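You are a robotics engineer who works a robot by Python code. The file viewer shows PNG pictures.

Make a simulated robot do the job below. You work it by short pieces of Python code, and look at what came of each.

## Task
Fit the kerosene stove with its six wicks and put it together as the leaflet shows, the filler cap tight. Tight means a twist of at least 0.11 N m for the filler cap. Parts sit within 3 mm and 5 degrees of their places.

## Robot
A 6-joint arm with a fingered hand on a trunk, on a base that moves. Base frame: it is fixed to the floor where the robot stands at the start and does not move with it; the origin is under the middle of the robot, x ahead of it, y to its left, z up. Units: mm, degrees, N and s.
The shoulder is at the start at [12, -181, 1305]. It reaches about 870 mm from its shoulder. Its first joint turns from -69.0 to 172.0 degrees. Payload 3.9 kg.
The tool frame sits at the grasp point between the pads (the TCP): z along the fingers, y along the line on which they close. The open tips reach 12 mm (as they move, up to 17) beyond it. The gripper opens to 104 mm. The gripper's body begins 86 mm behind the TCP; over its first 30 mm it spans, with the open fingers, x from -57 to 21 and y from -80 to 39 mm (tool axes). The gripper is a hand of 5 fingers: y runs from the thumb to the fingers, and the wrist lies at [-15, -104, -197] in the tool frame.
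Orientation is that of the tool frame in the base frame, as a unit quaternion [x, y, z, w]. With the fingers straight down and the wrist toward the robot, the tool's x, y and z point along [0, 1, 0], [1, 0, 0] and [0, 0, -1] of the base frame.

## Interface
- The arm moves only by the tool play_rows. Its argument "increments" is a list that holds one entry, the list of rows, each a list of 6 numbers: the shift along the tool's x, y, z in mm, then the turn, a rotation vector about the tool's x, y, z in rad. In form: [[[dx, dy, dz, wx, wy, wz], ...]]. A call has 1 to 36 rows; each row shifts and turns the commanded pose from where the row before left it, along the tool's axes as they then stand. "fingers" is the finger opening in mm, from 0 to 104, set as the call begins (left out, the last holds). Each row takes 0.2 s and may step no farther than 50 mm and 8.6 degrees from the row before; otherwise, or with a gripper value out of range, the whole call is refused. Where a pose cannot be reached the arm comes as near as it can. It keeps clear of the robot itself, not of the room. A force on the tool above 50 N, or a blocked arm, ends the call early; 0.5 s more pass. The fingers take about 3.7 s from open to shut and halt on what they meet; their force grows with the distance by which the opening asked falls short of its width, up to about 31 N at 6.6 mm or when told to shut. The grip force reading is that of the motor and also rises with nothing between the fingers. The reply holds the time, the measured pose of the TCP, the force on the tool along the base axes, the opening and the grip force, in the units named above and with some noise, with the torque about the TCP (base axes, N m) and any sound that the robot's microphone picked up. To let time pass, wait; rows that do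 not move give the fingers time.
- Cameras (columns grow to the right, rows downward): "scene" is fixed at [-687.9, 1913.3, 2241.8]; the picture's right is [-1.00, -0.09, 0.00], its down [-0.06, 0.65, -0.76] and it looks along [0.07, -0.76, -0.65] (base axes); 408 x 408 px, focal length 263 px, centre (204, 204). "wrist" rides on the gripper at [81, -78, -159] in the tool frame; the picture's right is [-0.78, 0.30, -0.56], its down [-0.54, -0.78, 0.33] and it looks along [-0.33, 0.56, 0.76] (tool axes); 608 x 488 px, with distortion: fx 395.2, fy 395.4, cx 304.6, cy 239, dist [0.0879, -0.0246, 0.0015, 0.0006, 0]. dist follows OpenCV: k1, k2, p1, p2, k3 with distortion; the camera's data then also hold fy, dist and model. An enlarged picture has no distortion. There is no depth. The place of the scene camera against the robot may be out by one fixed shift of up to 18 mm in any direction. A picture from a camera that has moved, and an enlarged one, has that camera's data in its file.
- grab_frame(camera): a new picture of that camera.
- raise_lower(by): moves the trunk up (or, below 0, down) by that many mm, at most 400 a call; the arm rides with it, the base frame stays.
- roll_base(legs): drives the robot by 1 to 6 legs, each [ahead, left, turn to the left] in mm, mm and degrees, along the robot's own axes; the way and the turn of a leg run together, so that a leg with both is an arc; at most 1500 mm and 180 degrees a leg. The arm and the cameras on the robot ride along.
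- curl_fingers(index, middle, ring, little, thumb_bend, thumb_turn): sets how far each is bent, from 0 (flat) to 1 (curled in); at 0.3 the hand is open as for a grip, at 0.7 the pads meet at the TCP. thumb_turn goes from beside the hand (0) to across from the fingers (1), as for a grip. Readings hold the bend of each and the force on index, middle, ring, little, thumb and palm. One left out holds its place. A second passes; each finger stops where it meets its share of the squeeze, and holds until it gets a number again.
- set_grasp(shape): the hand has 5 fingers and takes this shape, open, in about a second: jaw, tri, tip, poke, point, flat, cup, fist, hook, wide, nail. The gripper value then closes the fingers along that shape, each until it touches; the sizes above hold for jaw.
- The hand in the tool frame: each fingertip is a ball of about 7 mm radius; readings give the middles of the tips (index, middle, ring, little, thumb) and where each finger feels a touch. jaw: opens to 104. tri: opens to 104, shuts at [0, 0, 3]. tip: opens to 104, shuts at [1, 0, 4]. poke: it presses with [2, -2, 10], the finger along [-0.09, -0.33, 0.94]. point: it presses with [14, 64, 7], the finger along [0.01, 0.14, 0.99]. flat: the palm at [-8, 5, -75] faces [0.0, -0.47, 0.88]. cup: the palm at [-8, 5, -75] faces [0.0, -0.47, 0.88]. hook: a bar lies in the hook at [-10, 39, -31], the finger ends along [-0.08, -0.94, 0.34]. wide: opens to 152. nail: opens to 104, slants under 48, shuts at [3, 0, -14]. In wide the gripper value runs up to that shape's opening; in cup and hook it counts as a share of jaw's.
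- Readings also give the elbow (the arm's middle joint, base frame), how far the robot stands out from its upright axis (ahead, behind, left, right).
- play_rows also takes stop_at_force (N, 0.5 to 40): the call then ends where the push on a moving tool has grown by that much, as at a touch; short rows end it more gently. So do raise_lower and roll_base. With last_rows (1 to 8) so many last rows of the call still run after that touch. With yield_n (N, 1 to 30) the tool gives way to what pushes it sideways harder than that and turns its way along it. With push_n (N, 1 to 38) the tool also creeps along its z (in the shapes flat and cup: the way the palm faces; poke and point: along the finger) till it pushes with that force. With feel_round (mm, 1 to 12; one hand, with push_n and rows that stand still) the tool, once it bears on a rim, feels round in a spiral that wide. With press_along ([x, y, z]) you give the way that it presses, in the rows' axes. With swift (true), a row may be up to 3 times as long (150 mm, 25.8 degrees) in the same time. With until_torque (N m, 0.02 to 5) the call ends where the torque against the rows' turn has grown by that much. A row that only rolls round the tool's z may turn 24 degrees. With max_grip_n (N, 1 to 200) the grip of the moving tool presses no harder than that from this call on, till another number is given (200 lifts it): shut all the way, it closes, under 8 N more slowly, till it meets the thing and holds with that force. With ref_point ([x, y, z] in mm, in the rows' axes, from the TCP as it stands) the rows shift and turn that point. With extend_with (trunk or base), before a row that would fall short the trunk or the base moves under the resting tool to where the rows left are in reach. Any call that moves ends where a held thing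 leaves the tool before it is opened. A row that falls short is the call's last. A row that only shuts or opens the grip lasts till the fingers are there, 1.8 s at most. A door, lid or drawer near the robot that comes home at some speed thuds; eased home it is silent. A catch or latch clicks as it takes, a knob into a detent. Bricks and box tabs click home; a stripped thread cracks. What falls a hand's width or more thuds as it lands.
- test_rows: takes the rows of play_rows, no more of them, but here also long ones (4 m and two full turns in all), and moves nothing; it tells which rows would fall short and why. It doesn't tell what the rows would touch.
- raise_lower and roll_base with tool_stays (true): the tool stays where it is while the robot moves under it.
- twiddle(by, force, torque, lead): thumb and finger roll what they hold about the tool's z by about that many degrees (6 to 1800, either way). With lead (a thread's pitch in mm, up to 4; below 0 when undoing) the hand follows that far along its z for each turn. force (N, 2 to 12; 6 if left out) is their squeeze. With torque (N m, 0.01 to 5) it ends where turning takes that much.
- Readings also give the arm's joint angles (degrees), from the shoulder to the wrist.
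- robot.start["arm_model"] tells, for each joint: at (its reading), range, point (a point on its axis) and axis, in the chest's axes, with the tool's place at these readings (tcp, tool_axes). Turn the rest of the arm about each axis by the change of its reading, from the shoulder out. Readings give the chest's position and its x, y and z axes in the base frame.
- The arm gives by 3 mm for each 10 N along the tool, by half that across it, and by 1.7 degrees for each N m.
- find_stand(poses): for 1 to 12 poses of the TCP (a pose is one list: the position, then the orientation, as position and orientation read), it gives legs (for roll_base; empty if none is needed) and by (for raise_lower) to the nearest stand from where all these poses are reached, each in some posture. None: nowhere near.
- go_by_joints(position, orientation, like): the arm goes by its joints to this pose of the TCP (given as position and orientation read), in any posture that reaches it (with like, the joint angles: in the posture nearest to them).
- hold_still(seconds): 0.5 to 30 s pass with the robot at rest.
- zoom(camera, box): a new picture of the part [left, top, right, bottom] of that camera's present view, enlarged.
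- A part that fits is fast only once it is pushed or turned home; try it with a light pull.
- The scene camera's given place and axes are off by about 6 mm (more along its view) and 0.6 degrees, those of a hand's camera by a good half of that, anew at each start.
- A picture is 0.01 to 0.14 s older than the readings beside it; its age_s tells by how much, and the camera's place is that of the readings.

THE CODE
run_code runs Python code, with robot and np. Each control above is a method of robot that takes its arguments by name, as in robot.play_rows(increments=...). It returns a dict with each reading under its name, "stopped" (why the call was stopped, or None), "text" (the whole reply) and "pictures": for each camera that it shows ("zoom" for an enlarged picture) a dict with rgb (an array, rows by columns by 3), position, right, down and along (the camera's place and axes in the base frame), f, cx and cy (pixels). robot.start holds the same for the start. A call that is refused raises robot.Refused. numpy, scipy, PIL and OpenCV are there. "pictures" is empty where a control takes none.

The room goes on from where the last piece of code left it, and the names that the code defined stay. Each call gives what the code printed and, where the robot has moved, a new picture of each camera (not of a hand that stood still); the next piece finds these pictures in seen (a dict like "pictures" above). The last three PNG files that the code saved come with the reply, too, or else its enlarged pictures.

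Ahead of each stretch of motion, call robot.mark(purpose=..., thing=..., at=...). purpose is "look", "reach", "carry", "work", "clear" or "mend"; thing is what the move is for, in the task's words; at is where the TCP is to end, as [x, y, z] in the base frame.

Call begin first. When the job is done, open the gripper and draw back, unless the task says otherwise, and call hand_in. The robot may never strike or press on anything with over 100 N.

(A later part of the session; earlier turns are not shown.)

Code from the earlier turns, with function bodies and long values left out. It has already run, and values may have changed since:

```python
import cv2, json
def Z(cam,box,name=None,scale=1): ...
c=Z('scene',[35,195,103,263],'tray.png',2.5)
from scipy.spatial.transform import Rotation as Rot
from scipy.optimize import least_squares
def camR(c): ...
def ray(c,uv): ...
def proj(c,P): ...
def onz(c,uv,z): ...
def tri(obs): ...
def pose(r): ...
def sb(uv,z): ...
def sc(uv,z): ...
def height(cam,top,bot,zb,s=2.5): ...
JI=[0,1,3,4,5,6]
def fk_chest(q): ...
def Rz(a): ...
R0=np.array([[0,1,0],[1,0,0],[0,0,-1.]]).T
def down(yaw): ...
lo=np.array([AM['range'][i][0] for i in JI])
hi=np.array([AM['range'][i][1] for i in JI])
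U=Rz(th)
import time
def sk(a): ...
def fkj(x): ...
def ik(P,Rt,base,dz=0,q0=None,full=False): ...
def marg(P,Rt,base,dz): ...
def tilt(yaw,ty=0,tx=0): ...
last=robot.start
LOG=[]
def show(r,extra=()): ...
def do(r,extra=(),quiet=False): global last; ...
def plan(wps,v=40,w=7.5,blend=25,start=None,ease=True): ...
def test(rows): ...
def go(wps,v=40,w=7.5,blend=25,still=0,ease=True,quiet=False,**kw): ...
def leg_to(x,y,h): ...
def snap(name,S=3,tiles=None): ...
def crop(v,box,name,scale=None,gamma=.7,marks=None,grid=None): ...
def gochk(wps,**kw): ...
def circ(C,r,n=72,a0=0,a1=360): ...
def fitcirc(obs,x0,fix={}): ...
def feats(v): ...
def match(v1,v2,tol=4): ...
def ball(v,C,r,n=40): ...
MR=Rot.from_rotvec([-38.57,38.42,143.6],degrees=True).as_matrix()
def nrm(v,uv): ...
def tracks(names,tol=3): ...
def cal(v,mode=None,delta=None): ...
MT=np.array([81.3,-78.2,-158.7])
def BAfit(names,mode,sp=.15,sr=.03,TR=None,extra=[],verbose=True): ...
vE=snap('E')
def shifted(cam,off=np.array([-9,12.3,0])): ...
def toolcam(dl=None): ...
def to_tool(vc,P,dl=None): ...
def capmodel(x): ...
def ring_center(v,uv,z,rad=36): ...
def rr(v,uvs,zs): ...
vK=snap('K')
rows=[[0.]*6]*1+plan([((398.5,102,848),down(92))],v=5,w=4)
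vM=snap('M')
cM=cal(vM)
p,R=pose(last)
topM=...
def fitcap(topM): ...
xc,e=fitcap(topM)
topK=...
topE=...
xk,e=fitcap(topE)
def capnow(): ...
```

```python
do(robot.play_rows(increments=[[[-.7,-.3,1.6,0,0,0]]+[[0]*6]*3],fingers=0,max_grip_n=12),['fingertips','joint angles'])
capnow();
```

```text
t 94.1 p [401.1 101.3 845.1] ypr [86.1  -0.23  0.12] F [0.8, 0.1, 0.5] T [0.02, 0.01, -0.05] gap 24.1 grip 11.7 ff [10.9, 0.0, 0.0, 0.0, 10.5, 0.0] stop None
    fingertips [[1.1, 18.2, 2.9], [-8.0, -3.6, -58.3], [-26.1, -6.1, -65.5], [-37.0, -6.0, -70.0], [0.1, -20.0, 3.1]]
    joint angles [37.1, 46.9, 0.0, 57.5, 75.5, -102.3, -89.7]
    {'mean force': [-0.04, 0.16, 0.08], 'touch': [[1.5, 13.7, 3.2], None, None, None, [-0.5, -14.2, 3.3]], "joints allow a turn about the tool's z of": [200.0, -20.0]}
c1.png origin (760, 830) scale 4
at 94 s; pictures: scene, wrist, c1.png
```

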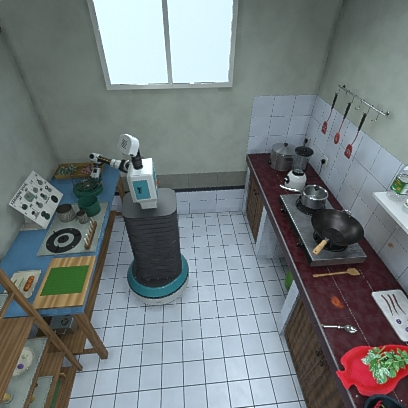

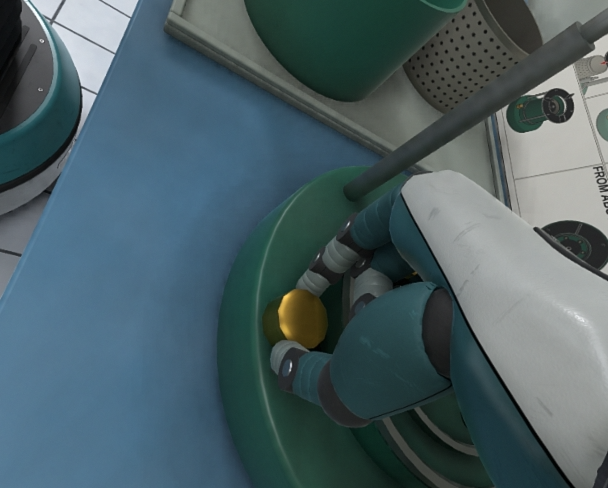

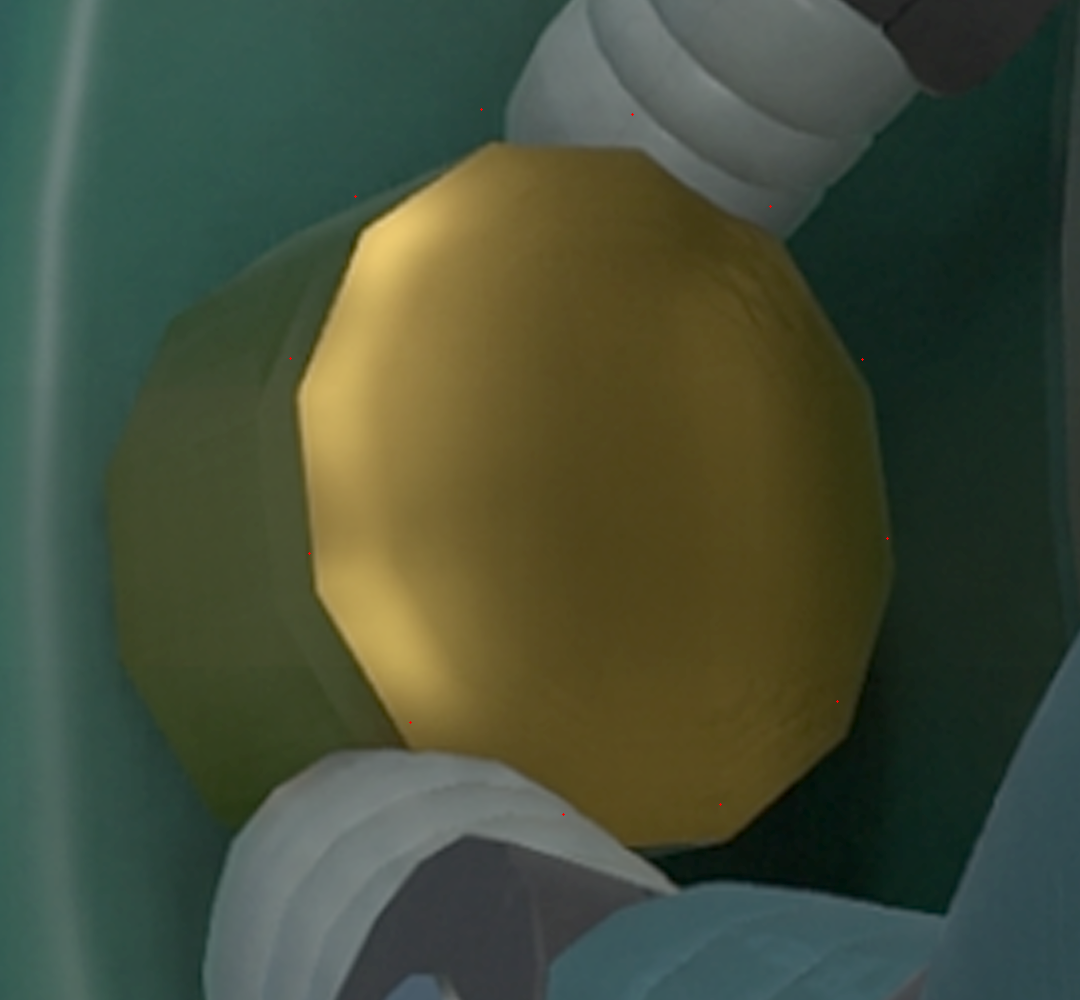

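```python
r=do(robot.play_rows(increments=[[[0,0,0,0,0,float(np.radians(1.2))]]*12],until_torque=0.18),['fingertips'])
r=do(robot.hold_still(seconds=.5))
capnow();Z('scene',[82,175,107,200],'c2.png',2);
```

```text
t 97.4 p [400.  101.6 845.4] ypr [74.26 -0.31  0.27] F [2.4, -0.6, 1.2] T [-0.01, 0.01, 0.19] gap 22.6 grip 11.8 ff [12.2, 0.1, 0.1, 0.0, 12.3, 0.1] stop stopped in row 11: the torque grew by the amount asked; the commanded pose is now the measured one
    fingertips [[-0.1, 17.5, 3.5], [-7.6, -1.7, -58.9], [-24.5, -3.7, -66.0], [-37.1, -4.6, -69.9], [-2.2, -19.5, 3.2]]
    {'touch': [[0.2, 13.9, 4.6], None, None, None, [-1.0, -15.4, 2.7]], "joints allow a turn about the tool's z of": [180.0, -30.0], 'stopped in row 11': 'the torque grew by the amount asked; the commanded pose is now the measured one'}
t 97.9 p [400.1 101.5 845.4] ypr [74.26 -0.21  0.14] F [3.7, -0.1, -0.3] T [-0.03, -0.03, 0.21] gap 23.3 grip 12.0 ff [12.3, 0.1, 0.1, 0.1, 12.4, 0.1] stop None
    {'mean force': [2.3, -0.4, -0.19], 'touch': [[0.6, 14.6, 3.7], None, None, None, [-1.5, -14.7, 3.3]]}
c1.png origin (760, 830) scale 4
at 98 s; pictures: scene, wrist, c1.png, c2.png
```

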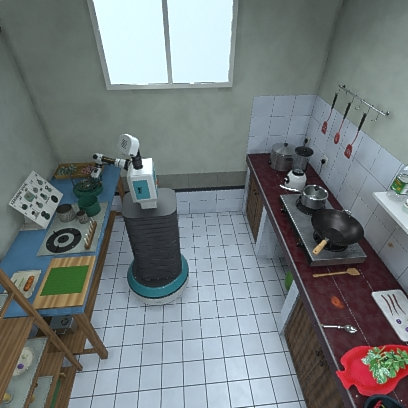

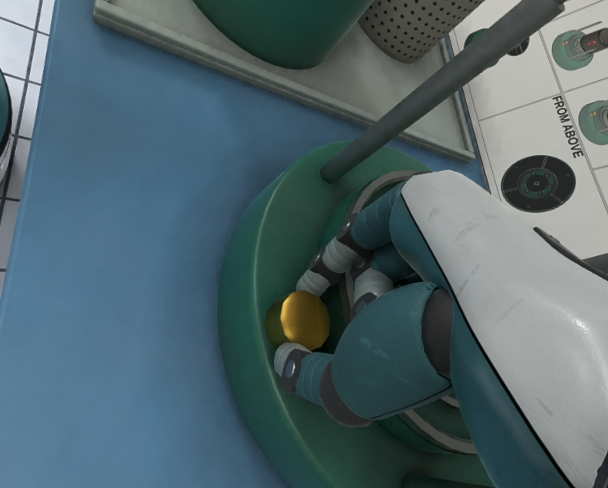

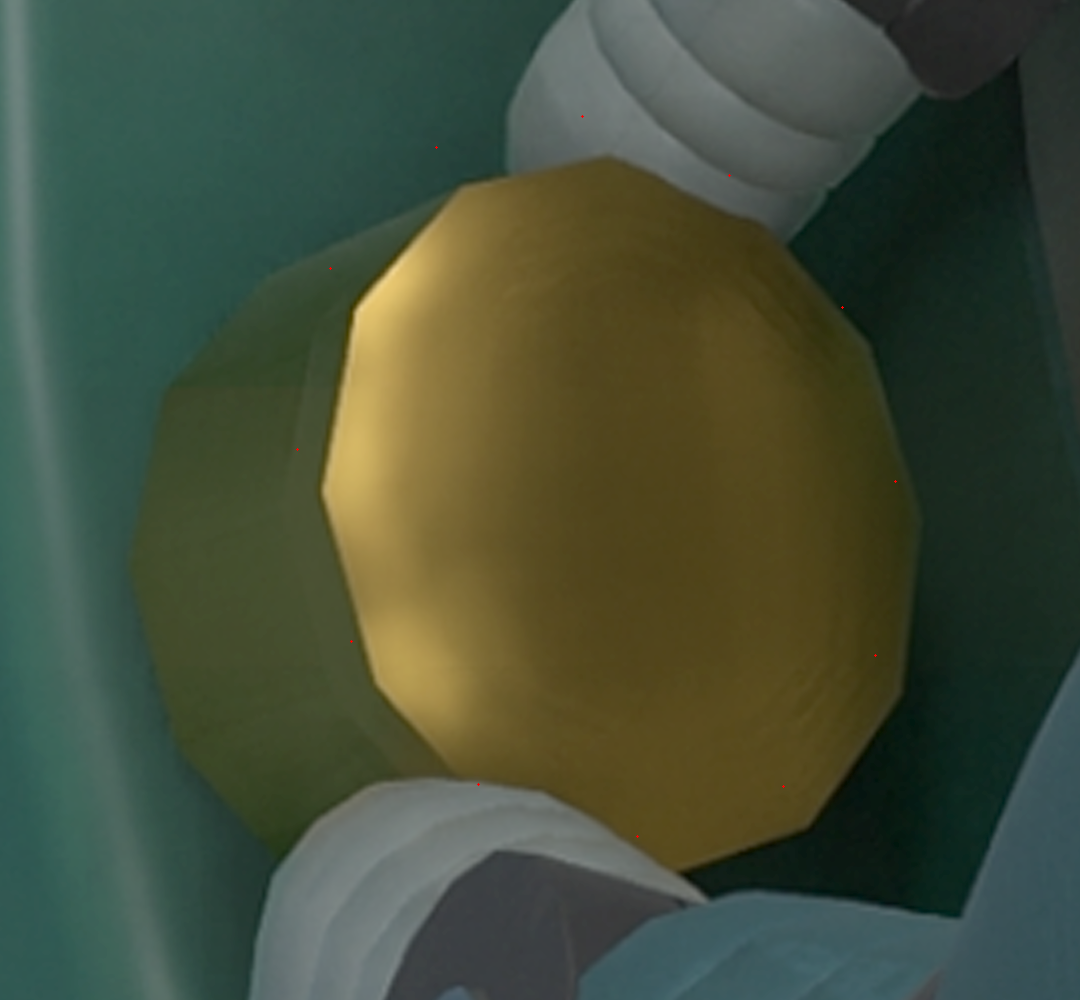

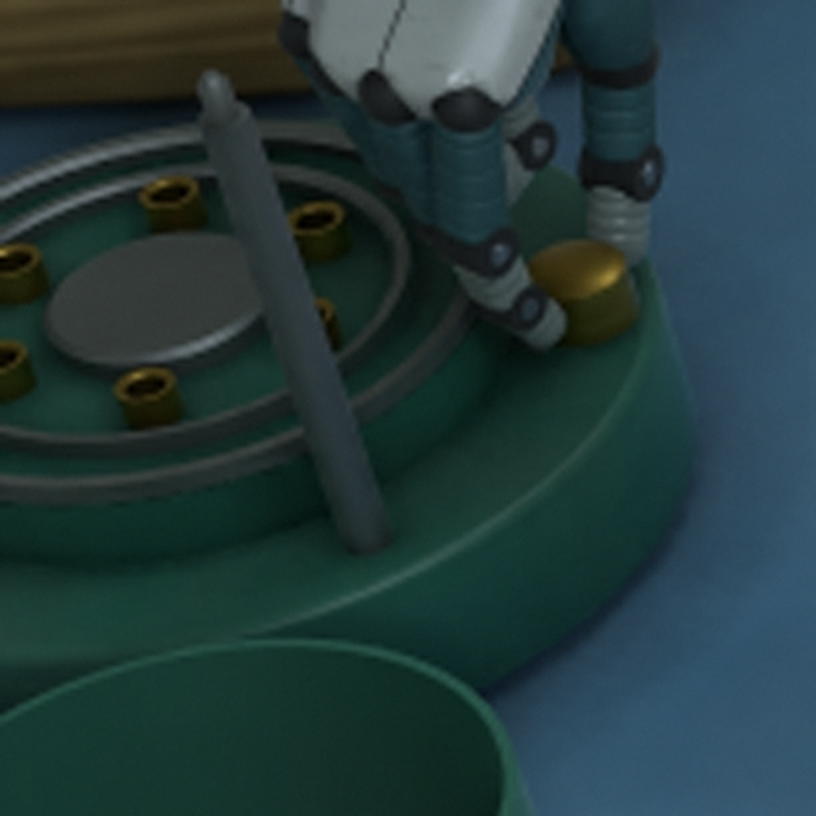

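```python
CT=np.array([500,135.5,862.]);TA0=-11.1
def tubes(CT=None,a0=None):
    CT=globals()['CT'] if CT is None else CT; a=np.radians((TA0 if a0 is None else a0)+60*np.arange(6));return CT+45.65*np.c_[np.cos(a),np.sin(a),0*a]
def posts(CT=None,a0=None):
    CT=globals()['CT'] if CT is None else CT; a=np.radians((TA0 if a0 is None else a0)+30+120*np.arange(3));return CT+104.5*np.c_[np.cos(a),np.sin(a),0*a]+[0,0,122.5]
def postclear(P,R):
    q=(posts()-P)@R
    dx=np.maximum(np.maximum(-58-q[:,0],q[:,0]-24),0);dy=np.maximum(np.maximum(-78-q[:,1],q[:,1]-50),0)
    return (np.hypot(dx,dy)-6.5).min()
yaws=list(range(-75,61,15))
print(yaws)
for i,P in enumerate(tubes()): print(i,P[:2].round(),[int(postclear(P+[0,0,14],down(y))) for y in yaws])
WK=np.array([(272+(-40)*i/5,565+210*i/5,870) for i in range(6)])
def marg(P,Rt,base,dz,q0=None):
    q,e=ik(P,Rt,base,dz,q0)
    if e>1: return -5-e/5,q
    return min((q-lo).min(),(hi-q).min(),(q[2]-30),76-q[1],abs(q[4])-15),q
t0=time.time();res_=[]
okY=[[y for y in yaws if postclear(P+[0,0,14],down(y))>=12] for P in tubes()]
for bu in (-25,-60):
  for bv in (600,640,680,720):
    for bh in (14,22,30):
      for dz in (-80,-130):
        B=U@np.array([bu,bv,0]);base=(B[0],B[1],bh)
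        mt=[max([(round(marg(P+[0,0,14],down(y),base,dz,[35,45,55,40,-65,0])[0]),y) for y in okY[i] if y<=30]) for i,P in enumerate(tubes())]
        mw=[max([(round(marg(P+[0,0,30],down(y),base,dz,[5,-10,120,0,-85,-30])[0]),y) for y in (60,75,90,105)]) for P in WK[[0,2,3,5]]]
        print(bu,bv,bh,dz,mt,'|',mw)
print(time.time()-t0)
```

```text
[-75, -60, -45, -30, -15, 0, 15, 30, 45, 60]
0 [545. 127.] [30, 37, 37, 33, 24, 12, 7, 11, 11, 7]
1 [530. 170.] [31, 13, 16, 7, 10, 12, 9, 2, -6, -4]
2 [485. 179.] [-6, -6, -6, -6, -6, -4, 10, 23, 30, 37]
3 [455. 144.] [-6, -6, -6, 4, 18, 29, 36, 38, 31, 13]
4 [470. 101.] [11, 7, -1, -6, -1, 3, 3, 0, -6, -6]
5 [515.  92.] [-6, -4, 2, 4, 1, -5, -6, -6, -6, -6]
Traceback (most recent call last):
  File "code43", line 25, in <module>
    mt=[max([(round(marg(P+[0,0,14],down(y),base,dz,[35,45,55,40,-65,0])[0]),y) for y in okY[i] if y<=30]) for i,P in enumerate(tubes())]
        ~~~^^^^^^^^^^^^^^^^^^^^^^^^^^^^^^^^^^^^^^^^^^^^^^^^^^^^^^^^^^^^^^^^^^^^^^^^^^^^^^^^^^^^^^^^^^^^^^^
ValueError: max() iterable argument is empty
at 98 s; pictures: none, as the robot has not moved
```

```python
def boxpts(a,b,n=9):
    g=np.stack(np.meshgrid(*[np.linspace(a[i],b[i],n) for i in range(3)],indexing='ij'),-1).reshape(-1,3)
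    return g[((g==np.array(a))|(g==np.array(b))).any(1)]
pal=boxpts((-54,0,-15),(22,85,15));ang=np.arctan2(47,70)
pal=np.c_[pal[:,0],-45+pal[:,1]*np.cos(ang)-pal[:,2]*np.sin(ang),-122+pal[:,1]*np.sin(ang)+pal[:,2]*np.cos(ang)]
t=np.linspace(0,2*np.pi,28,endpoint=False);axd=np.array([0,.607,.794]);e2=np.array([0,.794,-.607])
fl=np.vstack([np.array([-15,-104,-197])+axd*L+38*(np.outer(np.cos(t),[1,0,0])+np.outer(np.sin(t),e2)) for L in np.linspace(0,80,8)])
sp=np.random.RandomState(0).randn(200,3);sp/=np.linalg.norm(sp,axis=1)[:,None]
BODY=np.vstack([pal,fl,np.array([-15,-104,-197])+50*sp,MT-12*MR[:,2]+26*sp])
HAND=np.vstack([BODY,boxpts((-58,-15,-85),(22,46,-28)),boxpts((-14,-42,-100),(24,-5,-35)),boxpts((-11,-32,-35),(13,36,5),5)])
def postclear(P,R,H_=None):
    W=(HAND if H_ is None else H_)@R.T+P
    return min((np.hypot(np.linalg.norm(W[:,:2]-q[:2],axis=1),np.maximum(W[:,2]-(q[2]-6),0))-6.5).min() for q in posts())
zS=shifted(Z('scene',[72,145,130,203]),np.array([-5,5,0]));p,R=pose(last)
crop(zS,(0,0,408,408),'c1.png',2.6,marks=np.r_[HAND@R.T+p,posts()])
print(yaws)
for ty in (0,-12,-20):
    print('ty',ty)
    for i,P in enumerate(tubes()): print(i,P[:2].round(),[int(postclear(P+[0,0,14],tilt(y,ty))) for y in yaws])
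```

```text
c1.png origin (0, 0) scale 2.6
[-75, -60, -45, -30, -15, 0, 15, 30, 45, 60]
ty 0
0 [545. 127.] [32, 37, 39, 35, 26, 15, 11, 15, 15, 11]
1 [530. 170.] [36, 30, 19, 11, 14, 16, 13, 7, -3, -2]
2 [485. 179.] [-2, 0, 5, 10, 10, 6, 14, 23, 32, 37]
3 [455. 144.] [8, 10, 8, 9, 19, 29, 36, 38, 36, 30]
4 [470. 101.] [15, 11, 3, -1, 0, 3, 3, 3, -2, 0]
5 [515.  92.] [-3, -2, 2, 4, 2, -1, 0, 3, 8, 10]
ty -12
0 [545. 127.] [12, 16, 18, 16, 9, 2, 10, 15, 15, 11]
1 [530. 170.] [17, 13, 3, 7, 14, 16, 13, 6, -4, 3]
2 [485. 179.] [17, 11, 11, 12, 10, 4, -2, 3, 12, 16]
3 [455. 144.] [12, 12, 7, 0, 0, 9, 15, 17, 17, 13]
4 [470. 101.] [15, 11, 2, -1, 6, 10, 10, 10, 17, 11]
5 [515.  92.] [-4, 3, 9, 11, 9, 14, 13, 11, 12, 12]
ty -20
0 [545. 127.] [-2, 1, 5, 4, 0, 1, 10, 1, 15, 11]
1 [530. 170.] [5, 2, -3, 7, 14, 14, 12, 6, -1, 8]
2 [485. 179.] [21, 25, 18, 15, 11, 5, -4, -5, -2, 1]
3 [455. 144.] [16, 13, 8, 0, -3, -4, 0, 3, 5, 2]
4 [470. 101.] [15, 11, 2, 3, 12, 16, 16, 15, 21, 25]
5 [515.  92.] [-1, 8, 15, 17, 15, 6, 3, 21, 16, 13]
at 98 s; pictures: c1.png
```

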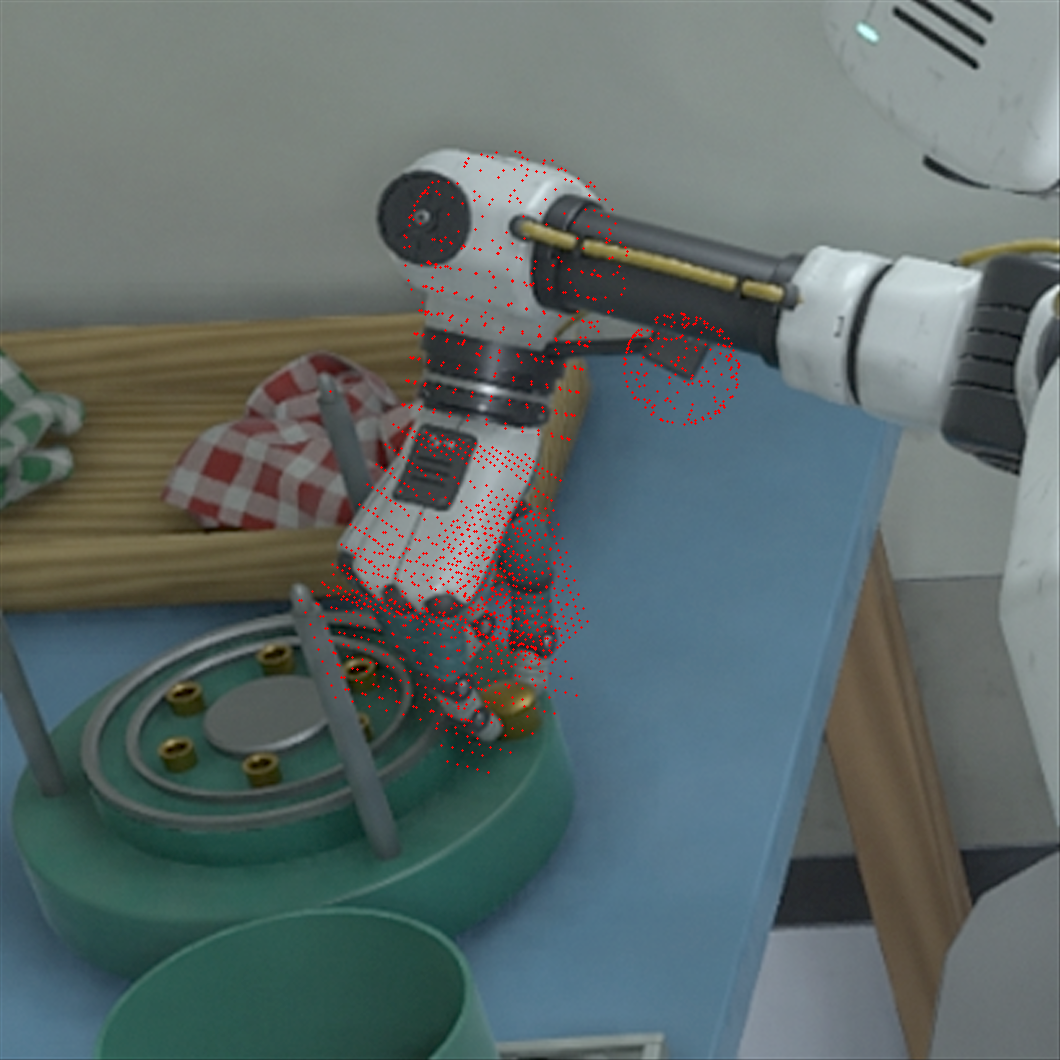

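```python
PL=[(5,(-30,-15,0),-15),(4,(-10,5),-15),(0,(-45,-30,-15),0),(1,(-60,-15,0),0),(2,(-30,-15,20),0),(3,(-10,5),0)]
out=[]
for bu in (-25,-60,-95):
  for bv in (600,630,660,690,720):
    for bh in (14,20,26,32):
      for dz in (-40,-80,-130):
        B=U@np.array([bu,bv,0]);base=(B[0]+9,B[1]+3,bh)
        mt=[max([(round(min(marg(tubes()[i]+[0,0,h],tilt(y,ty),base,dz,[35,45,55,40,-65,0])[0] for h in (14,150))),y) for y in ys]) for i,ys,ty in PL]
        mw=[max([(round(marg(WK[j]+[0,0,30],tilt(y,PL[j][2]),base,dz,[5,-10,120,0,-85,-30])[0]),y) for y in (60,75,90,105)]) for j in range(6)]
        m=[min(a[0],b_[0]) for a,b_ in zip(mt,mw)]
        out.append(((bu,bv,bh,dz),m,mt,mw))
for rng in [(0,6),(0,2),(0,3),(0,4),(2,6),(3,6),(4,6)]:
    print(rng)
    for o in sorted(out,key=lambda o:-min(o[1][rng[0]:rng[1]]))[:3]: print('  ',*o)
```

```text
(0, 6)
   (-60, 660, 20, -40) [7, 3, -5, 7, 1, -10] [(7, 0), (3, -10), (-5, -30), (19, -15), (14, -30), (-8, -10)] [(17, 105), (15, 105), (13, 60), (7, 75), (1, 90), (-10, 105)]
   (-60, 690, 20, -80) [-6, 5, -9, 4, -5, -10] [(-6, -30), (5, -10), (-9, -30), (14, -15), (12, -30), (-6, 5)] [(14, 105), (12, 105), (7, 75), (4, 60), (-5, 75), (-10, 90)]
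   (-95, 630, 20, -40) [-3, 17, -10, 5, 1, -9] [(-3, 0), (18, -10), (-10, -30), (11, -15), (26, -30), (5, -10)] [(19, 90), (17, 75), (10, 60), (5, 75), (1, 90), (-9, 105)]
(0, 2)
   (-95, 600, 20, -40) [15, 12, -5, 4, -5, -17] [(15, 0), (18, -10), (-5, -30), (21, -15), (28, -30), (5, -10)] [(18, 75), (12, 90), (8, 75), (4, 90), (-5, 105), (-17, 105)]
   (-95, 630, 20, -80) [11, 10, -5, 3, 0, -12] [(11, 0), (16, -10), (-5, -30), (19, -15), (25, -30), (2, -10)] [(15, 90), (10, 75), (7, 60), (3, 75), (0, 90), (-12, 105)]
   (-25, 660, 14, -40) [14, 9, 2, -9, -19, -33] [(18, 0), (13, -10), (6, -30), (27, -15), (22, -30), (-5, -10)] [(14, 105), (9, 75), (2, 75), (-9, 90), (-19, 105), (-33, 105)]
(0, 3)
   (-95, 600, 20, -80) [11, 7, 3, -6, -10, -20] [(23, 0), (17, -10), (8, -15), (27, -15), (25, -30), (1, -10)] [(11, 75), (7, 75), (3, 75), (-6, 90), (-10, 105), (-20, 105)]
   (-25, 660, 14, -40) [14, 9, 2, -9, -19, -33] [(18, 0), (13, -10), (6, -30), (27, -15), (22, -30), (-5, -10)] [(14, 105), (9, 75), (2, 75), (-9, 90), (-19, 105), (-33, 105)]
   (-60, 630, 20, -40) [16, 0, 7, 1, -9, -18] [(19, -15), (0, -10), (10, -30), (22, -15), (15, -30), (-15, 5)] [(16, 105), (13, 75), (7, 75), (1, 90), (-9, 105), (-18, 105)]
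(0, 4)
   (-60, 630, 20, -40) [16, 0, 7, 1, -9, -18] [(19, -15), (0, -10), (10, -30), (22, -15), (15, -30), (-15, 5)] [(16, 105), (13, 75), (7, 75), (1, 90), (-9, 105), (-18, 105)]
   (-60, 660, 20, -40) [7, 3, -5, 7, 1, -10] [(7, 0), (3, -10), (-5, -30), (19, -15), (14, -30), (-8, -10)] [(17, 105), (15, 105), (13, 60), (7, 75), (1, 90), (-10, 105)]
   (-60, 660, 20, -80) [13, -1, 3, -5, -10, -16] [(17, 0), (-1, -10), (3, -30), (21, -15), (12, -30), (-13, 5)] [(13, 105), (11, 105), (5, 60), (-5, 60), (-10, 90), (-16, 105)]
(2, 6)
   (-60, 660, 20, -40) [7, 3, -5, 7, 1, -10] [(7, 0), (3, -10), (-5, -30), (19, -15), (14, -30), (-8, -10)] [(17, 105), (15, 105), (13, 60), (7, 75), (1, 90), (-10, 105)]
   (-60, 690, 20, -80) [-6, 5, -9, 4, -5, -10] [(-6, -30), (5, -10), (-9, -30), (14, -15), (12, -30), (-6, 5)] [(14, 105), (12, 105), (7, 75), (4, 60), (-5, 75), (-10, 90)]
   (-95, 630, 20, -40) [-3, 17, -10, 5, 1, -9] [(-3, 0), (18, -10), (-10, -30), (11, -15), (26, -30), (5, -10)] [(19, 90), (17, 75), (10, 60), (5, 75), (1, 90), (-9, 105)]
(3, 6)
   (-60, 720, 20, -80) [-14, 9, -16, -5, 5, -5] [(-14, -15), (9, -10), (-16, -45), (-5, -15), (13, -30), (-1, 5)] [(10, 105), (13, 105), (12, 75), (6, 60), (5, 60), (-5, 75)]
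   (-95, 660, 20, -40) [-11, 18, -15, -5, 4, 0] [(-11, 0), (18, -10), (-15, -30), (-5, -15), (25, -30), (7, 5)] [(22, 105), (18, 90), (15, 60), (9, 75), (4, 90), (0, 105)]
   (-60, 720, 26, -40) [-15, -13, -18, -5, -7, -7] [(-15, -15), (-13, 5), (-18, -45), (-5, -15), (-7, 20), (-7, 5)] [(-5, 60), (12, 105), (20, 105), (16, 90), (13, 60), (9, 75)]
(4, 6)
   (-95, 690, 20, -40) [-17, 4, -21, -12, 9, 4] [(-17, -15), (4, -10), (-21, -30), (-12, -15), (19, -30), (10, 5)] [(25, 105), (19, 105), (16, 60), (14, 60), (9, 75), (4, 90)]
   (-95, 720, 20, -40) [-23, -10, -26, -18, 5, 3] [(-23, -15), (-10, -10), (-26, -30), (-18, -15), (5, -30), (3, -10)] [(26, 105), (24, 105), (20, 60), (15, 60), (11, 60), (6, 75)]
   (-95, 720, 20, -80) [-21, -5, -24, -15, 7, 3] [(-21, -15), (-5, -10), (-24, -30), (-15, -15), (15, -30), (12, -10)] [(23, 105), (20, 105), (14, 60), (8, 60), (7, 60), (3, 75)]
at 98 s; pictures: none, as the robot has not moved
```

```python
robot.mark(purpose='clear',thing='filler cap',at=[375,135,1020])
rows=[[0.]*6]*2+plan([((398,102,900),down(76)),((375,135,1020),down(70))],blend=30)
print(test(rows))
do(robot.play_rows(increments=[rows],fingers=34),['joint angles'])
robot.mark(purpose='reach',thing='wick 1',at=[272,565,870])
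B=U@np.array([-60,640,0]);B1=(B[0]+0,B[1]+0,20)
do(robot.roll_base(legs=[leg_to(*B1)]),['robot x, y, heading','joint angles','chest position'])
for y in (60,75,90):
    print(y,test(plan([((300,500,985),tilt(y,-15)),((272,565,935),tilt(y,-15)),((272,565,868),tilt(y,-15))])))
```

```text
every row is in reach
fingertips at the last pose, as now bent (base frame): [[381.0, 153.0, 1016.0], [382.0, 131.0, 1079.0], [397.0, 123.0, 1086.0], [408.0, 118.0, 1090.0], [370.0, 116.0, 1017.0]]
t 101.4 p [ 376.5  136.  1019.5] ypr [69.85 -0.21  0.15] F [0.0, -0.2, 0.1] T [-0.08, 0.0, 0.01] gap 33.3 grip 0.1 ff [0.1, 0.0, 0.1, 0.1, 0.0, 0.1] stop None
    joint angles [24.2, 72.1, 0.0, 93.6, 102.5, -88.9, -48.2]
    {"joints allow a turn about the tool's z of": [10.0, -20.0]}
t 103.3 p [ 400.8  334.1 1018.9] ypr [77.83 -0.09  0.24] F [-0.8, -0.4, -0.1] T [-0.03, -0.02, -0.02] gap 33.3 grip 0.0 ff [0.0, 0.1, 0.0, 0.1, 0.0, 0.0] stop None
    robot x, y, heading [-165.1, 629.2, 20.0]
    joint angles [24.2, 72.1, 0.0, 93.5, 102.5, -88.9, -48.2]
    chest position [-179.7, 614.0, 1223.9]
60 would fall short: row 2, 3, 4, 5, 6, 7, 8, 9, 11 (row 2: the arm can't take that pose from this posture; short by 11.0 mm and 1.0 degrees; another posture of the arm reaches the last pose; with extend_with the robot looks for a place from which the rows are in reach)
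fingertips at the last pose, as now bent (base frame): [[285.0, 585.0, 865.0], [266.0, 563.0, 916.0], [276.0, 554.0, 929.0], [285.0, 548.0, 938.0], [260.0, 543.0, 866.0]]
75 would fall short: row 3, 4, 5, 6, 7 (row 3: the arm can't take that pose from this posture; short by 39.0 mm and 3.0 degrees; another posture of the arm reaches the last pose; with extend_with the robot looks for a place from which the rows are in reach)
fingertips at the last pose, as now bent (base frame): [[279.0, 588.0, 865.0], [266.0, 562.0, 916.0], [279.0, 555.0, 929.0], [289.0, 552.0, 938.0], [266.0, 540.0, 866.0]]
90 would fall short: row 3, 4, 5 (row 3: the arm can't take that pose from this posture; short by 20.0 mm and 2.0 degrees; another posture of the arm reaches the last pose; with extend_with the robot looks for a place from which the rows are in reach)
fingertips at the last pose, as now bent (base frame): [[273.0, 589.0, 865.0], [267.0, 561.0, 916.0], [281.0, 558.0, 929.0], [291.0, 557.0, 938.0], [273.0, 540.0, 866.0]]
at 103 s; pictures: scene, wrist
```

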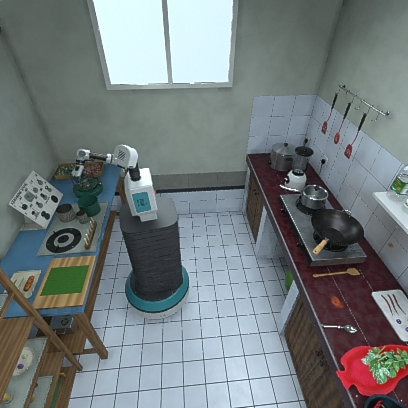

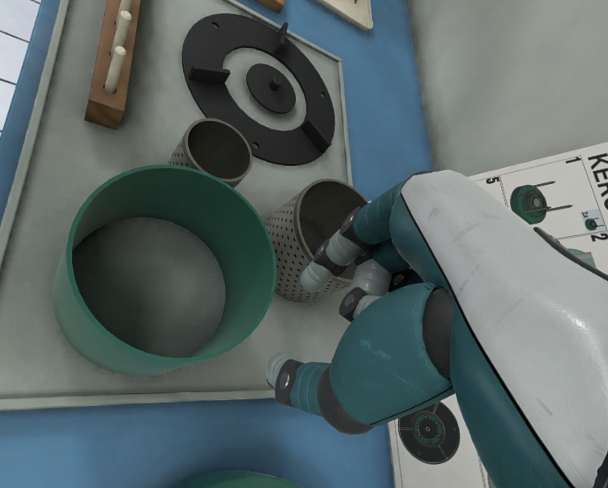

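```python
vN=snap('N')
def chest():
    A=np.array(last['chest axes']).T;u,s_,vt=np.linalg.svd(A);return np.array(last['chest position']),u@vt
def fkw(q,ch=None):
    cp,Rb=ch or chest();p,R,J,pt=fkj(q);return cp+Rb@p,Rb@R
def ikw(P,Rt,q0,ch=None):
    cp,Rb=ch or chest();Pc=Rb.T@(np.array(P)-cp);Rc=Rb.T@Rt;x=np.array(q0,float)
    for it in range(60):
        p,R,J,pt=fkj(x); e=np.r_[Pc-p,200*cv2.Rodrigues(Rc@R.T)[0].ravel()]
        if np.linalg.norm(e)<.1:break
        dx=np.linalg.solve(J.T@J+.02*np.eye(6),J.T@e); dx*=min(1,15/np.abs(dx).max());x=np.clip(x+dx,lo,hi)
    return x,np.linalg.norm(e),np.linalg.svd(J)[1][-1]
def qnow(): return np.array(last['joint angles'])[JI]
def jseg(A,qa,Bp,qb,n=8,zmin=None):
    out=[];ea=A[0]-fkw(qa)[0];eb=Bp[0]-fkw(qb)[0]
    for t in np.arange(1,n)/n:
        p,R=fkw(qa+(qb-qa)*t);p=p+ea*(1-t)+eb*t
        if zmin is not None:p[2]=max(p[2],zmin(p) if callable(zmin) else zmin)
        out.append((p,Rot.from_matrix(R).as_matrix()))
    return out+[Bp]
def trace(rows,start=None,q=None,verbose=True,ch=None):
    p,R=start or pose(last);q=qnow() if q is None else q;o=[]
    for r in rows:
        p=p+R@np.array(r[:3]);R=R@Rot.from_rotvec(r[3:]).as_matrix();q,e,sv=ikw(p,R,q,ch);o.append((p,R,q,e,sv))
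        if verbose: print(p.round(),Rot.from_matrix(R@R0.T).as_euler('ZYX',degrees=True).round(),q.round(),round(e,1),round(sv,2),int(postclear(p,R)))
    return o
QW=np.array([5,-10,120,0,-85,-30.]);QT=np.array([35,45,55,40,-65,0.])
for y in (45,60,75,90,105): print(y,[ikw((272,565,z),tilt(y,-15),QW) for z in (868,985)])
Bp=(np.array([285,545,930.]),tilt(80,-15));qb=ikw(*Bp,QW)[0]
rows=plan(jseg(pose(last),qnow(),Bp,qb));trace(rows);print(test(rows))
crop(vN,(200,0,600,450),'c1.png',2.2);
```

```text
45 [(array([ -0.38, -10.71, 134.23,  -4.29, -91.8 , -35.9 ]), np.float64(0.028204605181832088), np.float64(1.0107365145304716)), (array([  19.62,  -13.44,  141.74,  -10.05, -115.  ,  -38.56]), np.float64(19.58136789709602), np.float64(0.7414935983452643))]
60 [(array([ -1.07,   1.25, 135.92,  13.98, -94.27, -38.49]), np.float64(0.011256547033466997), np.float64(0.879304913529905)), (array([  17.29,    2.26,  144.  ,   17.59, -115.  ,  -30.31]), np.float64(26.494869517439593), np.float64(0.5613371081100929))]
75 [(array([ -1.25,  13.9 , 135.64,  32.52, -92.86, -41.32]), np.float64(0.0010919326026560844), np.float64(0.8277773324558215)), (array([  13.81,   23.49,  144.  ,   46.13, -108.9 ,  -22.46]), np.float64(9.0292648887868), np.float64(0.5212098759198476))]
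90 [(array([  0.12,  23.99, 133.25,  49.13, -91.01, -48.21]), np.float64(0.0026619134365074345), np.float64(0.8655046032171687)), (array([ 13.19,  38.4 , 142.26,  65.41, -96.84, -27.98]), np.float64(0.013248489040907401), np.float64(0.5871994321492865))]
105 [(array([  3.52,  29.16, 129.14,  62.32, -93.26, -59.1 ]), np.float64(0.003318923349150643), np.float64(0.9598048915145209)), (array([ 15.97,  43.16, 137.2 ,  79.09, -95.29, -40.66]), np.float64(0.01021525061897105), np.float64(0.7134334669223861))]
[ 397.  346. 1006.] [79.  1.  0.] [ 23.  70.  95. 100. -89. -48.] 0.0 0.65 105
[389. 369. 983.] [80.  3. -0.] [ 21.  67. 100.  95. -89. -46.] 0.1 0.71 126
[377. 397. 959.] [82.  5. -1.] [ 18.  62. 106.  89. -89. -43.] 0.0 0.77 150
[363. 426. 940.] [83.  6. -3.] [ 15.  58. 112.  82. -89. -41.] 0.0 0.81 170
[346. 458. 926.] [84.  7. -6.] [ 13.  53. 118.  76. -89. -38.] 0.0 0.82 193
[327. 490. 919.] [84.  6. -8.] [  9.  47. 125.  68. -89. -35.] 0.0 0.8 221
[307. 519. 920.] [ 82.   4. -12.] [  6.  42. 132.  61. -89. -32.] 0.0 0.74 252
[292. 536. 926.] [ 81.   1. -14.] [  4.  38. 137.  55. -89. -30.] 0.0 0.67 274
[285. 545. 930.] [ 80.   0. -15.] [  3.  36. 139.  52. -89. -29.] 0.0 0.63 286
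every row is in reach
fingertips at the last pose, as now bent (base frame): [[290.0, 568.0, 927.0], [280.0, 542.0, 978.0], [293.0, 536.0, 991.0], [303.0, 533.0, 1000.0], [281.0, 520.0, 928.0]]
c1.png origin (200, 0) scale 2.2
at 103 s; pictures: scene, wrist, c1.png
```

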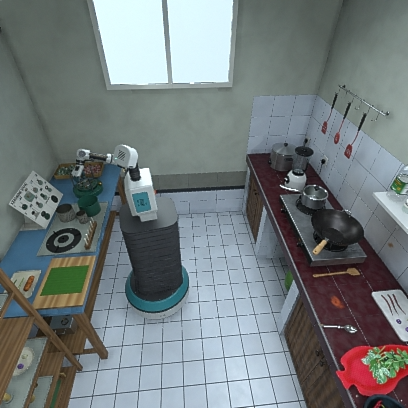

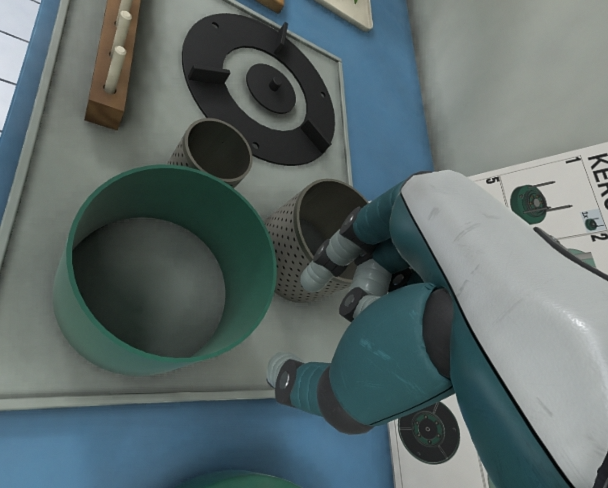

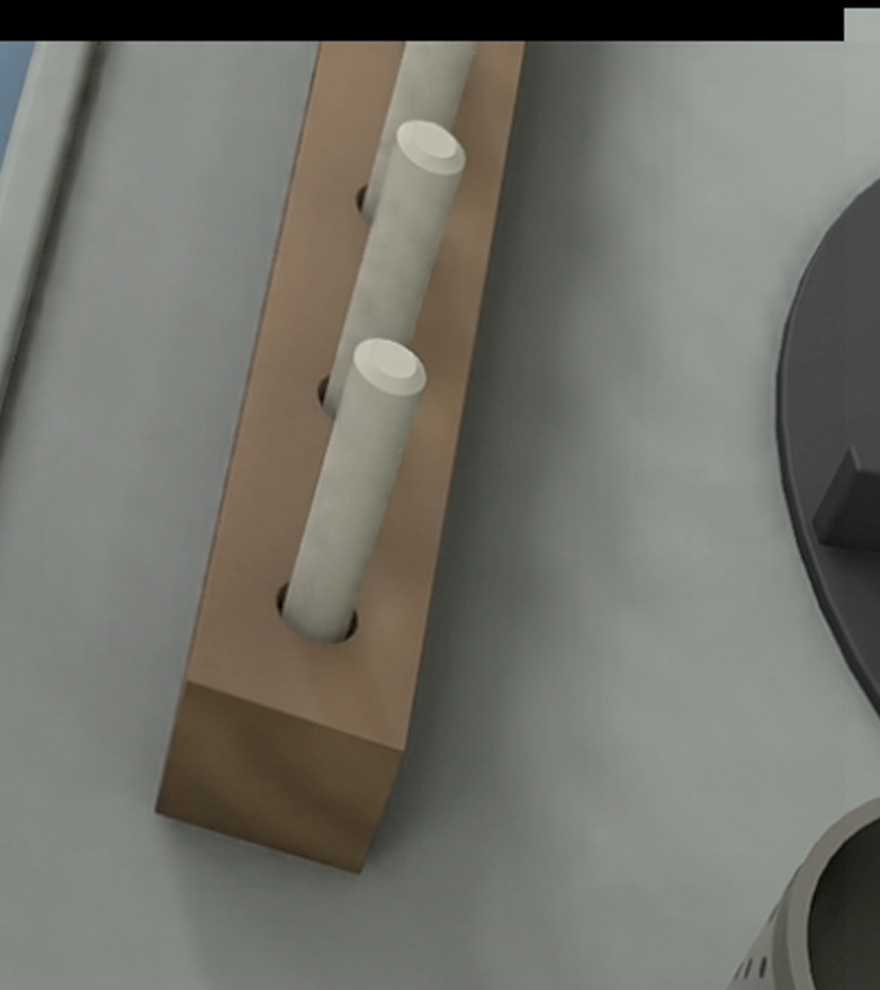

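```python
cN=cal(vN,'cam');o=np.array([200,0])
print('rack',height(cN,np.array([405,751])/2.2+o,np.array([360,874])/2.2+o,788,1),height(cN,np.array([188,680])/2.2+o,np.array([156,811])/2.2+o,788,1))
print('w1',height(cN,np.array([392,361])/2.2+o,np.array([317,611])/2.2+o,821,1))
zr=Z('scene',[78,213,102,253],'c1.png',2.5);print(zr['rgb'].shape)
cS=shifted(c)
print(tri([(cN,np.array([392,361])/2.2+o),(cS,(850/2.5,343/2.5))]),tri([(cN,np.array([433,141])/2.2+o),(cS,(831/2.5,402/2.5))]))
for i,ys,ty in PL[:4]:
    for y in ys:
        P=tubes()[i]+[0,0,14]
        print(i,y,ty,ikw(P,tilt(y,ty),QT),ikw(P+[0,0,190],tilt(y,ty),QT)[0], robot.find_stand(poses=[[*map(float,P),*map(float,Rot.from_matrix(tilt(y,ty)).as_quat())]])['text'])
```

```text
rack (array([286.67, 552.08, 788.  ]), array([286.69, 552.09, 822.36])) (array([257.52, 546.69, 788.  ]), array([257.49, 546.68, 822.01]))
w1 (array([267.97, 569.94, 821.  ]), array([268.  , 569.94, 875.93]))
(408, 408, 3)
(array([268.22, 569.35, 876.64]), [0.15, 0.15]) (array([260.3 , 610.87, 876.52]), [0.22, 0.22])
5 -30 -15 (array([ 40.24,  45.14,  45.16,   7.14, -62.36,  21.43]), np.float64(0.031826278580561196), np.float64(0.7769388422412198)) [ 57.56  49.71  54.74   5.39 -84.96  10.72] legs: [[75.0, -75.0, 0.0]]
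by: 0.0
5 -15 -15 (array([ 33.34,  49.58,  52.4 ,  21.55, -58.71,   7.33]), np.float64(0.05491953424746318), np.float64(0.8416417820247345)) [ 51.3   55.23  61.37  20.84 -82.7    0.15] legs: [[75.0, -75.0, 0.0]]
by: 0.0
5 0 -15 (array([ 29.94,  53.63,  54.5 ,  37.06, -55.16, -10.31]), np.float64(0.020998546614167626), np.float64(0.7813355355896738)) [ 47.7   60.22  63.4   35.79 -79.68 -12.47] legs: [[0.0, -150.0, 0.0]]
by: 0.0
4 -10 -15 (array([  8.58,  61.43,  73.87,  34.98, -56.89,  19.25]), np.float64(0.007139381196243935), np.float64(0.8035857131094726)) [ 10.85  84.5   84.13  55.79 -69.16  22.65] legs: [[0.0, -75.0, 0.0]]
by: 0.0
4 5 -15 (array([  2.86,  67.27,  74.24,  51.09, -47.57,   2.88]), np.float64(0.011073868150494735), np.float64(0.6640364728176563)) [  1.55  94.05  82.62  74.83 -55.61   8.39] legs: [[0.0, -75.0, 0.0]]
by: 0.0
0 -45 0 (array([ 46.9 ,  42.2 ,  39.06,   6.3 , -61.42,  39.26]), np.float64(0.016784919175068535), np.float64(0.6696690011042624)) [ 63.48  45.93  49.2    3.26 -84.29  30.05] legs: [[75.0, -75.0, 0.0]]
by: 0.0
0 -30 0 (array([ 43.28,  45.57,  43.34,  19.62, -58.63,  22.22]), np.float64(0.008671568643786234), np.float64(0.6987313122459465)) [ 60.61  49.72  52.85  15.92 -82.54  16.65] legs: [[75.0, -75.0, 0.0]]
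by: 0.0
0 -15 0 (array([ 44.42,  48.14,  41.26,  32.95, -56.7 ,   1.31]), np.float64(0.05285129146250171), np.float64(0.5743698960375899)) [ 61.48  52.4   51.33  26.96 -81.05   0.94] legs: [[75.0, -150.0, 0.0]]
by: 0.0
1 -60 0 (array([ 42.28,  37.75,  49.6 ,  -3.2 , -75.15,  59.49]), np.float64(0.009589065174238144), np.float64(0.9625944251215854)) [ 59.82  41.04  57.4   -6.23 -95.59  46.87] legs: [[75.0, -75.0, 0.0]]
by: 0.0
1 -15 0 (array([ 30.24,  49.29,  61.6 ,  33.15, -61.73,  15.67]), np.float64(0.004899812864843633), np.float64(0.9635407177760655)) [ 48.98  54.68  69.22  32.64 -86.32  12.78] legs: [[75.0, -75.0, 0.0]]
by: 0.0
1 0 0 (array([ 32.6 ,  51.51,  57.49,  46.45, -60.65,  -5.57]), np.float64(0.003170308085320829), np.float64(0.81727503871332)) [ 51.16  56.73  65.33  43.13 -84.99  -3.5 ] legs: [[0.0, -75.0, 0.0]]
by: -100.0
at 103 s; pictures: scene, wrist, c1.png
```

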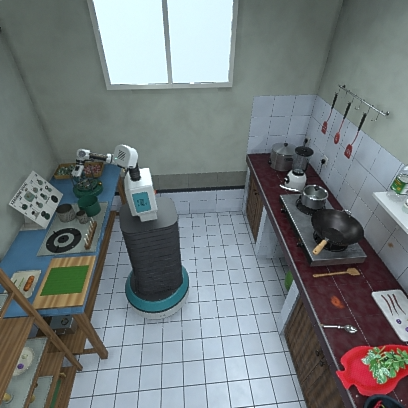

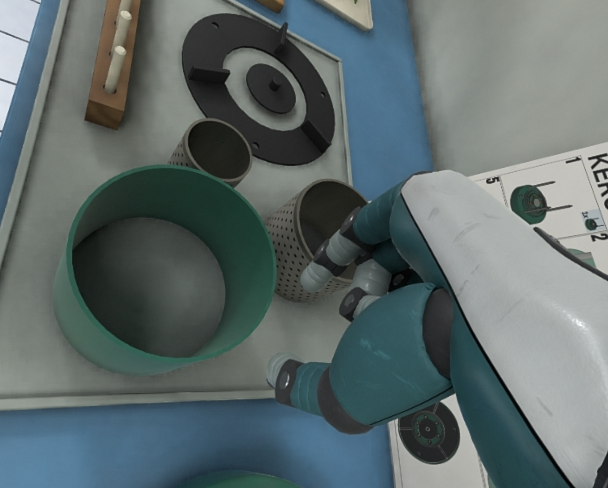

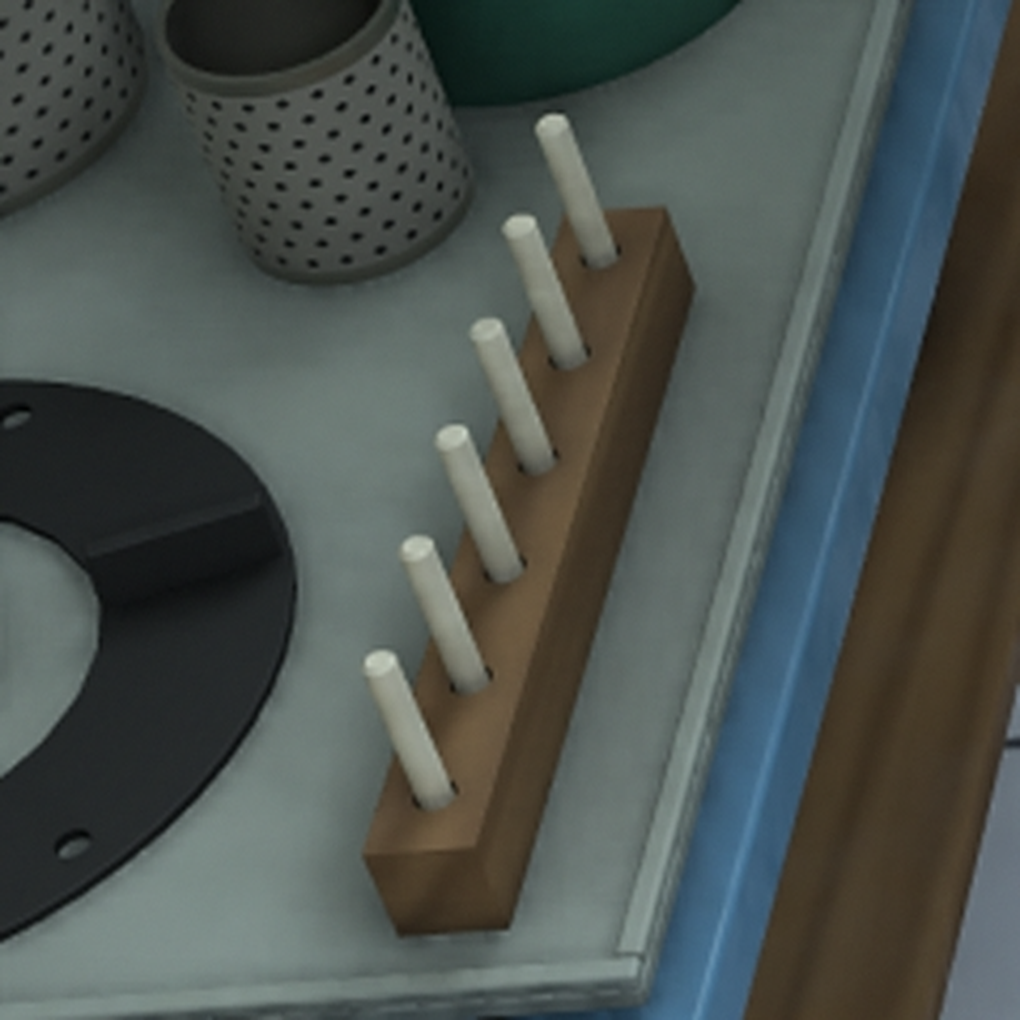

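```python
wk_s=np.array([onz(zr,np.array(u)/2.5,876.5) for u in [(553,124),(519,225),(487,329),(452,435),(417,546),(380,661)]])
WK=wk_s+(np.array([[268.2,569.4,876.5],[260.3,610.9,876.5]])-wk_s[:2]).mean(0);print(WK)
def longrows(wps,start=None):
    p,R=start or pose(last);rows=[]
    for P,Rn in wps:
        rows.append([float(x) for x in np.r_[R.T@(np.array(P)-p),Rot.from_matrix(R.T@Rn).as_rotvec()]]);p,R=np.array(P,float),Rn
    return rows
for i,ys,ty in PL:
    for y in ys:
        P=tubes()[i]+[0,0,14]
        print(i,y,ty,test(longrows([((480,330,1070),tilt(30,ty)),(P+[0,0,200],tilt(y,ty)),(P,tilt(y,ty))])).split('\n')[0][:150])
```

```text
[[268.03 569.17 876.5 ]
 [260.47 611.13 876.5 ]
 [252.1  652.87 876.5 ]
 [244.5  694.07 876.5 ]
 [236.36 735.73 876.5 ]
 [228.42 777.44 876.5 ]]
5 -30 -15 every row is in reach
5 -15 -15 every row is in reach
5 0 -15 every row is in reach
4 -10 -15 would fall short: row 2, 3 (row 2: the arm can't take that pose from this posture; short by 105.0 mm and 18.0 degrees; another posture of the arm reac
4 5 -15 would fall short: row 2, 3 (row 2: the arm can't take that pose from this posture; short by 134.0 mm and 15.0 degrees; another posture of the arm reac
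0 -45 0 every row is in reach
0 -30 0 every row is in reach
0 -15 0 every row is in reach
1 -60 0 every row is in reach
1 -15 0 every row is in reach
1 0 0 every row is in reach
2 -30 0 every row is in reach
2 -15 0 every row is in reach
2 20 0 every row is in reach
3 -10 0 would fall short: row 2, 3 (row 2: the arm can't take that pose from this posture; short by 106.0 mm and 23.0 degrees; another posture of the arm reac
3 5 0 would fall short: row 2, 3 (row 2: the arm can't take that pose from this posture; short by 98.0 mm and 12.0 degrees; another posture of the arm reach
at 103 s; pictures: scene, wrist
```

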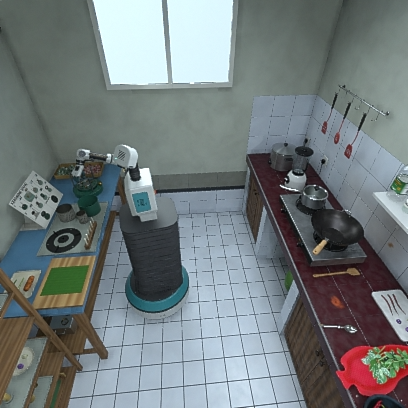

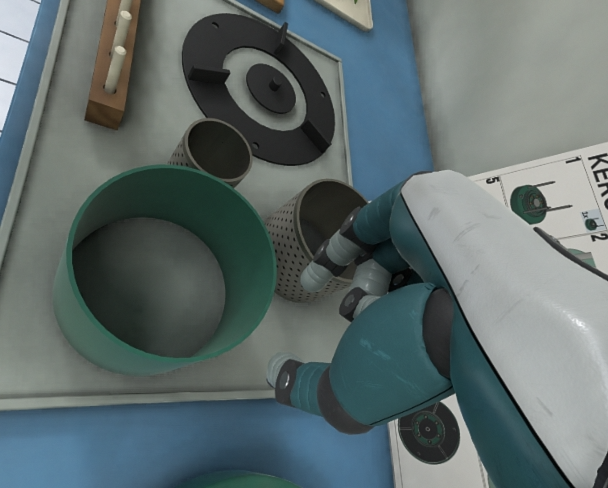

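```python
GP=np.array([0.3,-.5,3.4])   # pinch point in the tool frame
Rp=tilt(75,-15);Pg=WK[0]-[0,0,6]-Rp@GP
robot.mark(purpose='reach',thing='wick 1',at=[float(x) for x in Pg])
wps=[((372,435,965),tilt(80,-6)),(Pg+[0,0,58],Rp),(Pg+[0,0,24],Rp)]
rows=plan(wps,blend=30);trace(rows)
gochk(wps,blend=30,fingers=22)
vO=snap('O');cO=cal(vO)
crop(cO,(550,700,1100,1250),'c1.png',marks=np.r_[circ(WK[0],2.5,12),circ(WK[1],2.5,12),circ(WK[0]-[0,0,54.5],4.5,12)]);
```

```text
[ 396.  349. 1011.] [78. -0. -1.] [ 21.  73.  96. 103. -85. -48.] 0.0 0.59 110
[388. 380. 994.] [79. -0. -3.] [ 16.  73. 104. 101. -78. -45.] 0.1 0.55 138
[378. 414. 976.] [80. -0. -5.] [ 13.  70. 110.  95. -75. -41.] 0.0 0.58 165
[362. 446. 963.] [80.  0. -7.] [  9.  68. 118.  88. -72. -36.] 0.0 0.58 188
[339. 477. 955.] [78.  0. -9.] [  5.  65. 126.  79. -69. -28.] 0.0 0.53 216
[315. 508. 947.] [ 77.   0. -11.] [  4.  56. 133.  67. -76. -22.] 0.0 0.57 248
[292. 539. 940.] [ 76.   0. -13.] [  5.  39. 139.  54. -89. -23.] 0.0 0.62 284
[271. 565. 930.] [ 75.   0. -15.] [   6.   18.  142.   38. -102.  -32.] 0.0 0.62 316
[268. 570. 910.] [ 75.   0. -15.] [   3.   14.  140.   34. -101.  -37.] 0.0 0.67 314
[268. 570. 898.] [ 75.   0. -15.] [  2.  13. 139.  33. -99. -39.] 0.0 0.71 310
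t 106.4 p [267.4 569.6 898.5] ypr [ 75.16   0.02 -14.96] F [0.3, 1.2, 1.1] T [-0.03, 0.03, -0.03] gap 21.7 grip 0.1 ff [0.0, 0.1, 0.0, 0.1, 0.0, 0.0] stop None
    {"joints allow a turn about the tool's z of": [10.0, -30.0]}
c1.png origin (550, 700) scale 1.818
at 106 s; pictures: scene, wrist, c1.png
```

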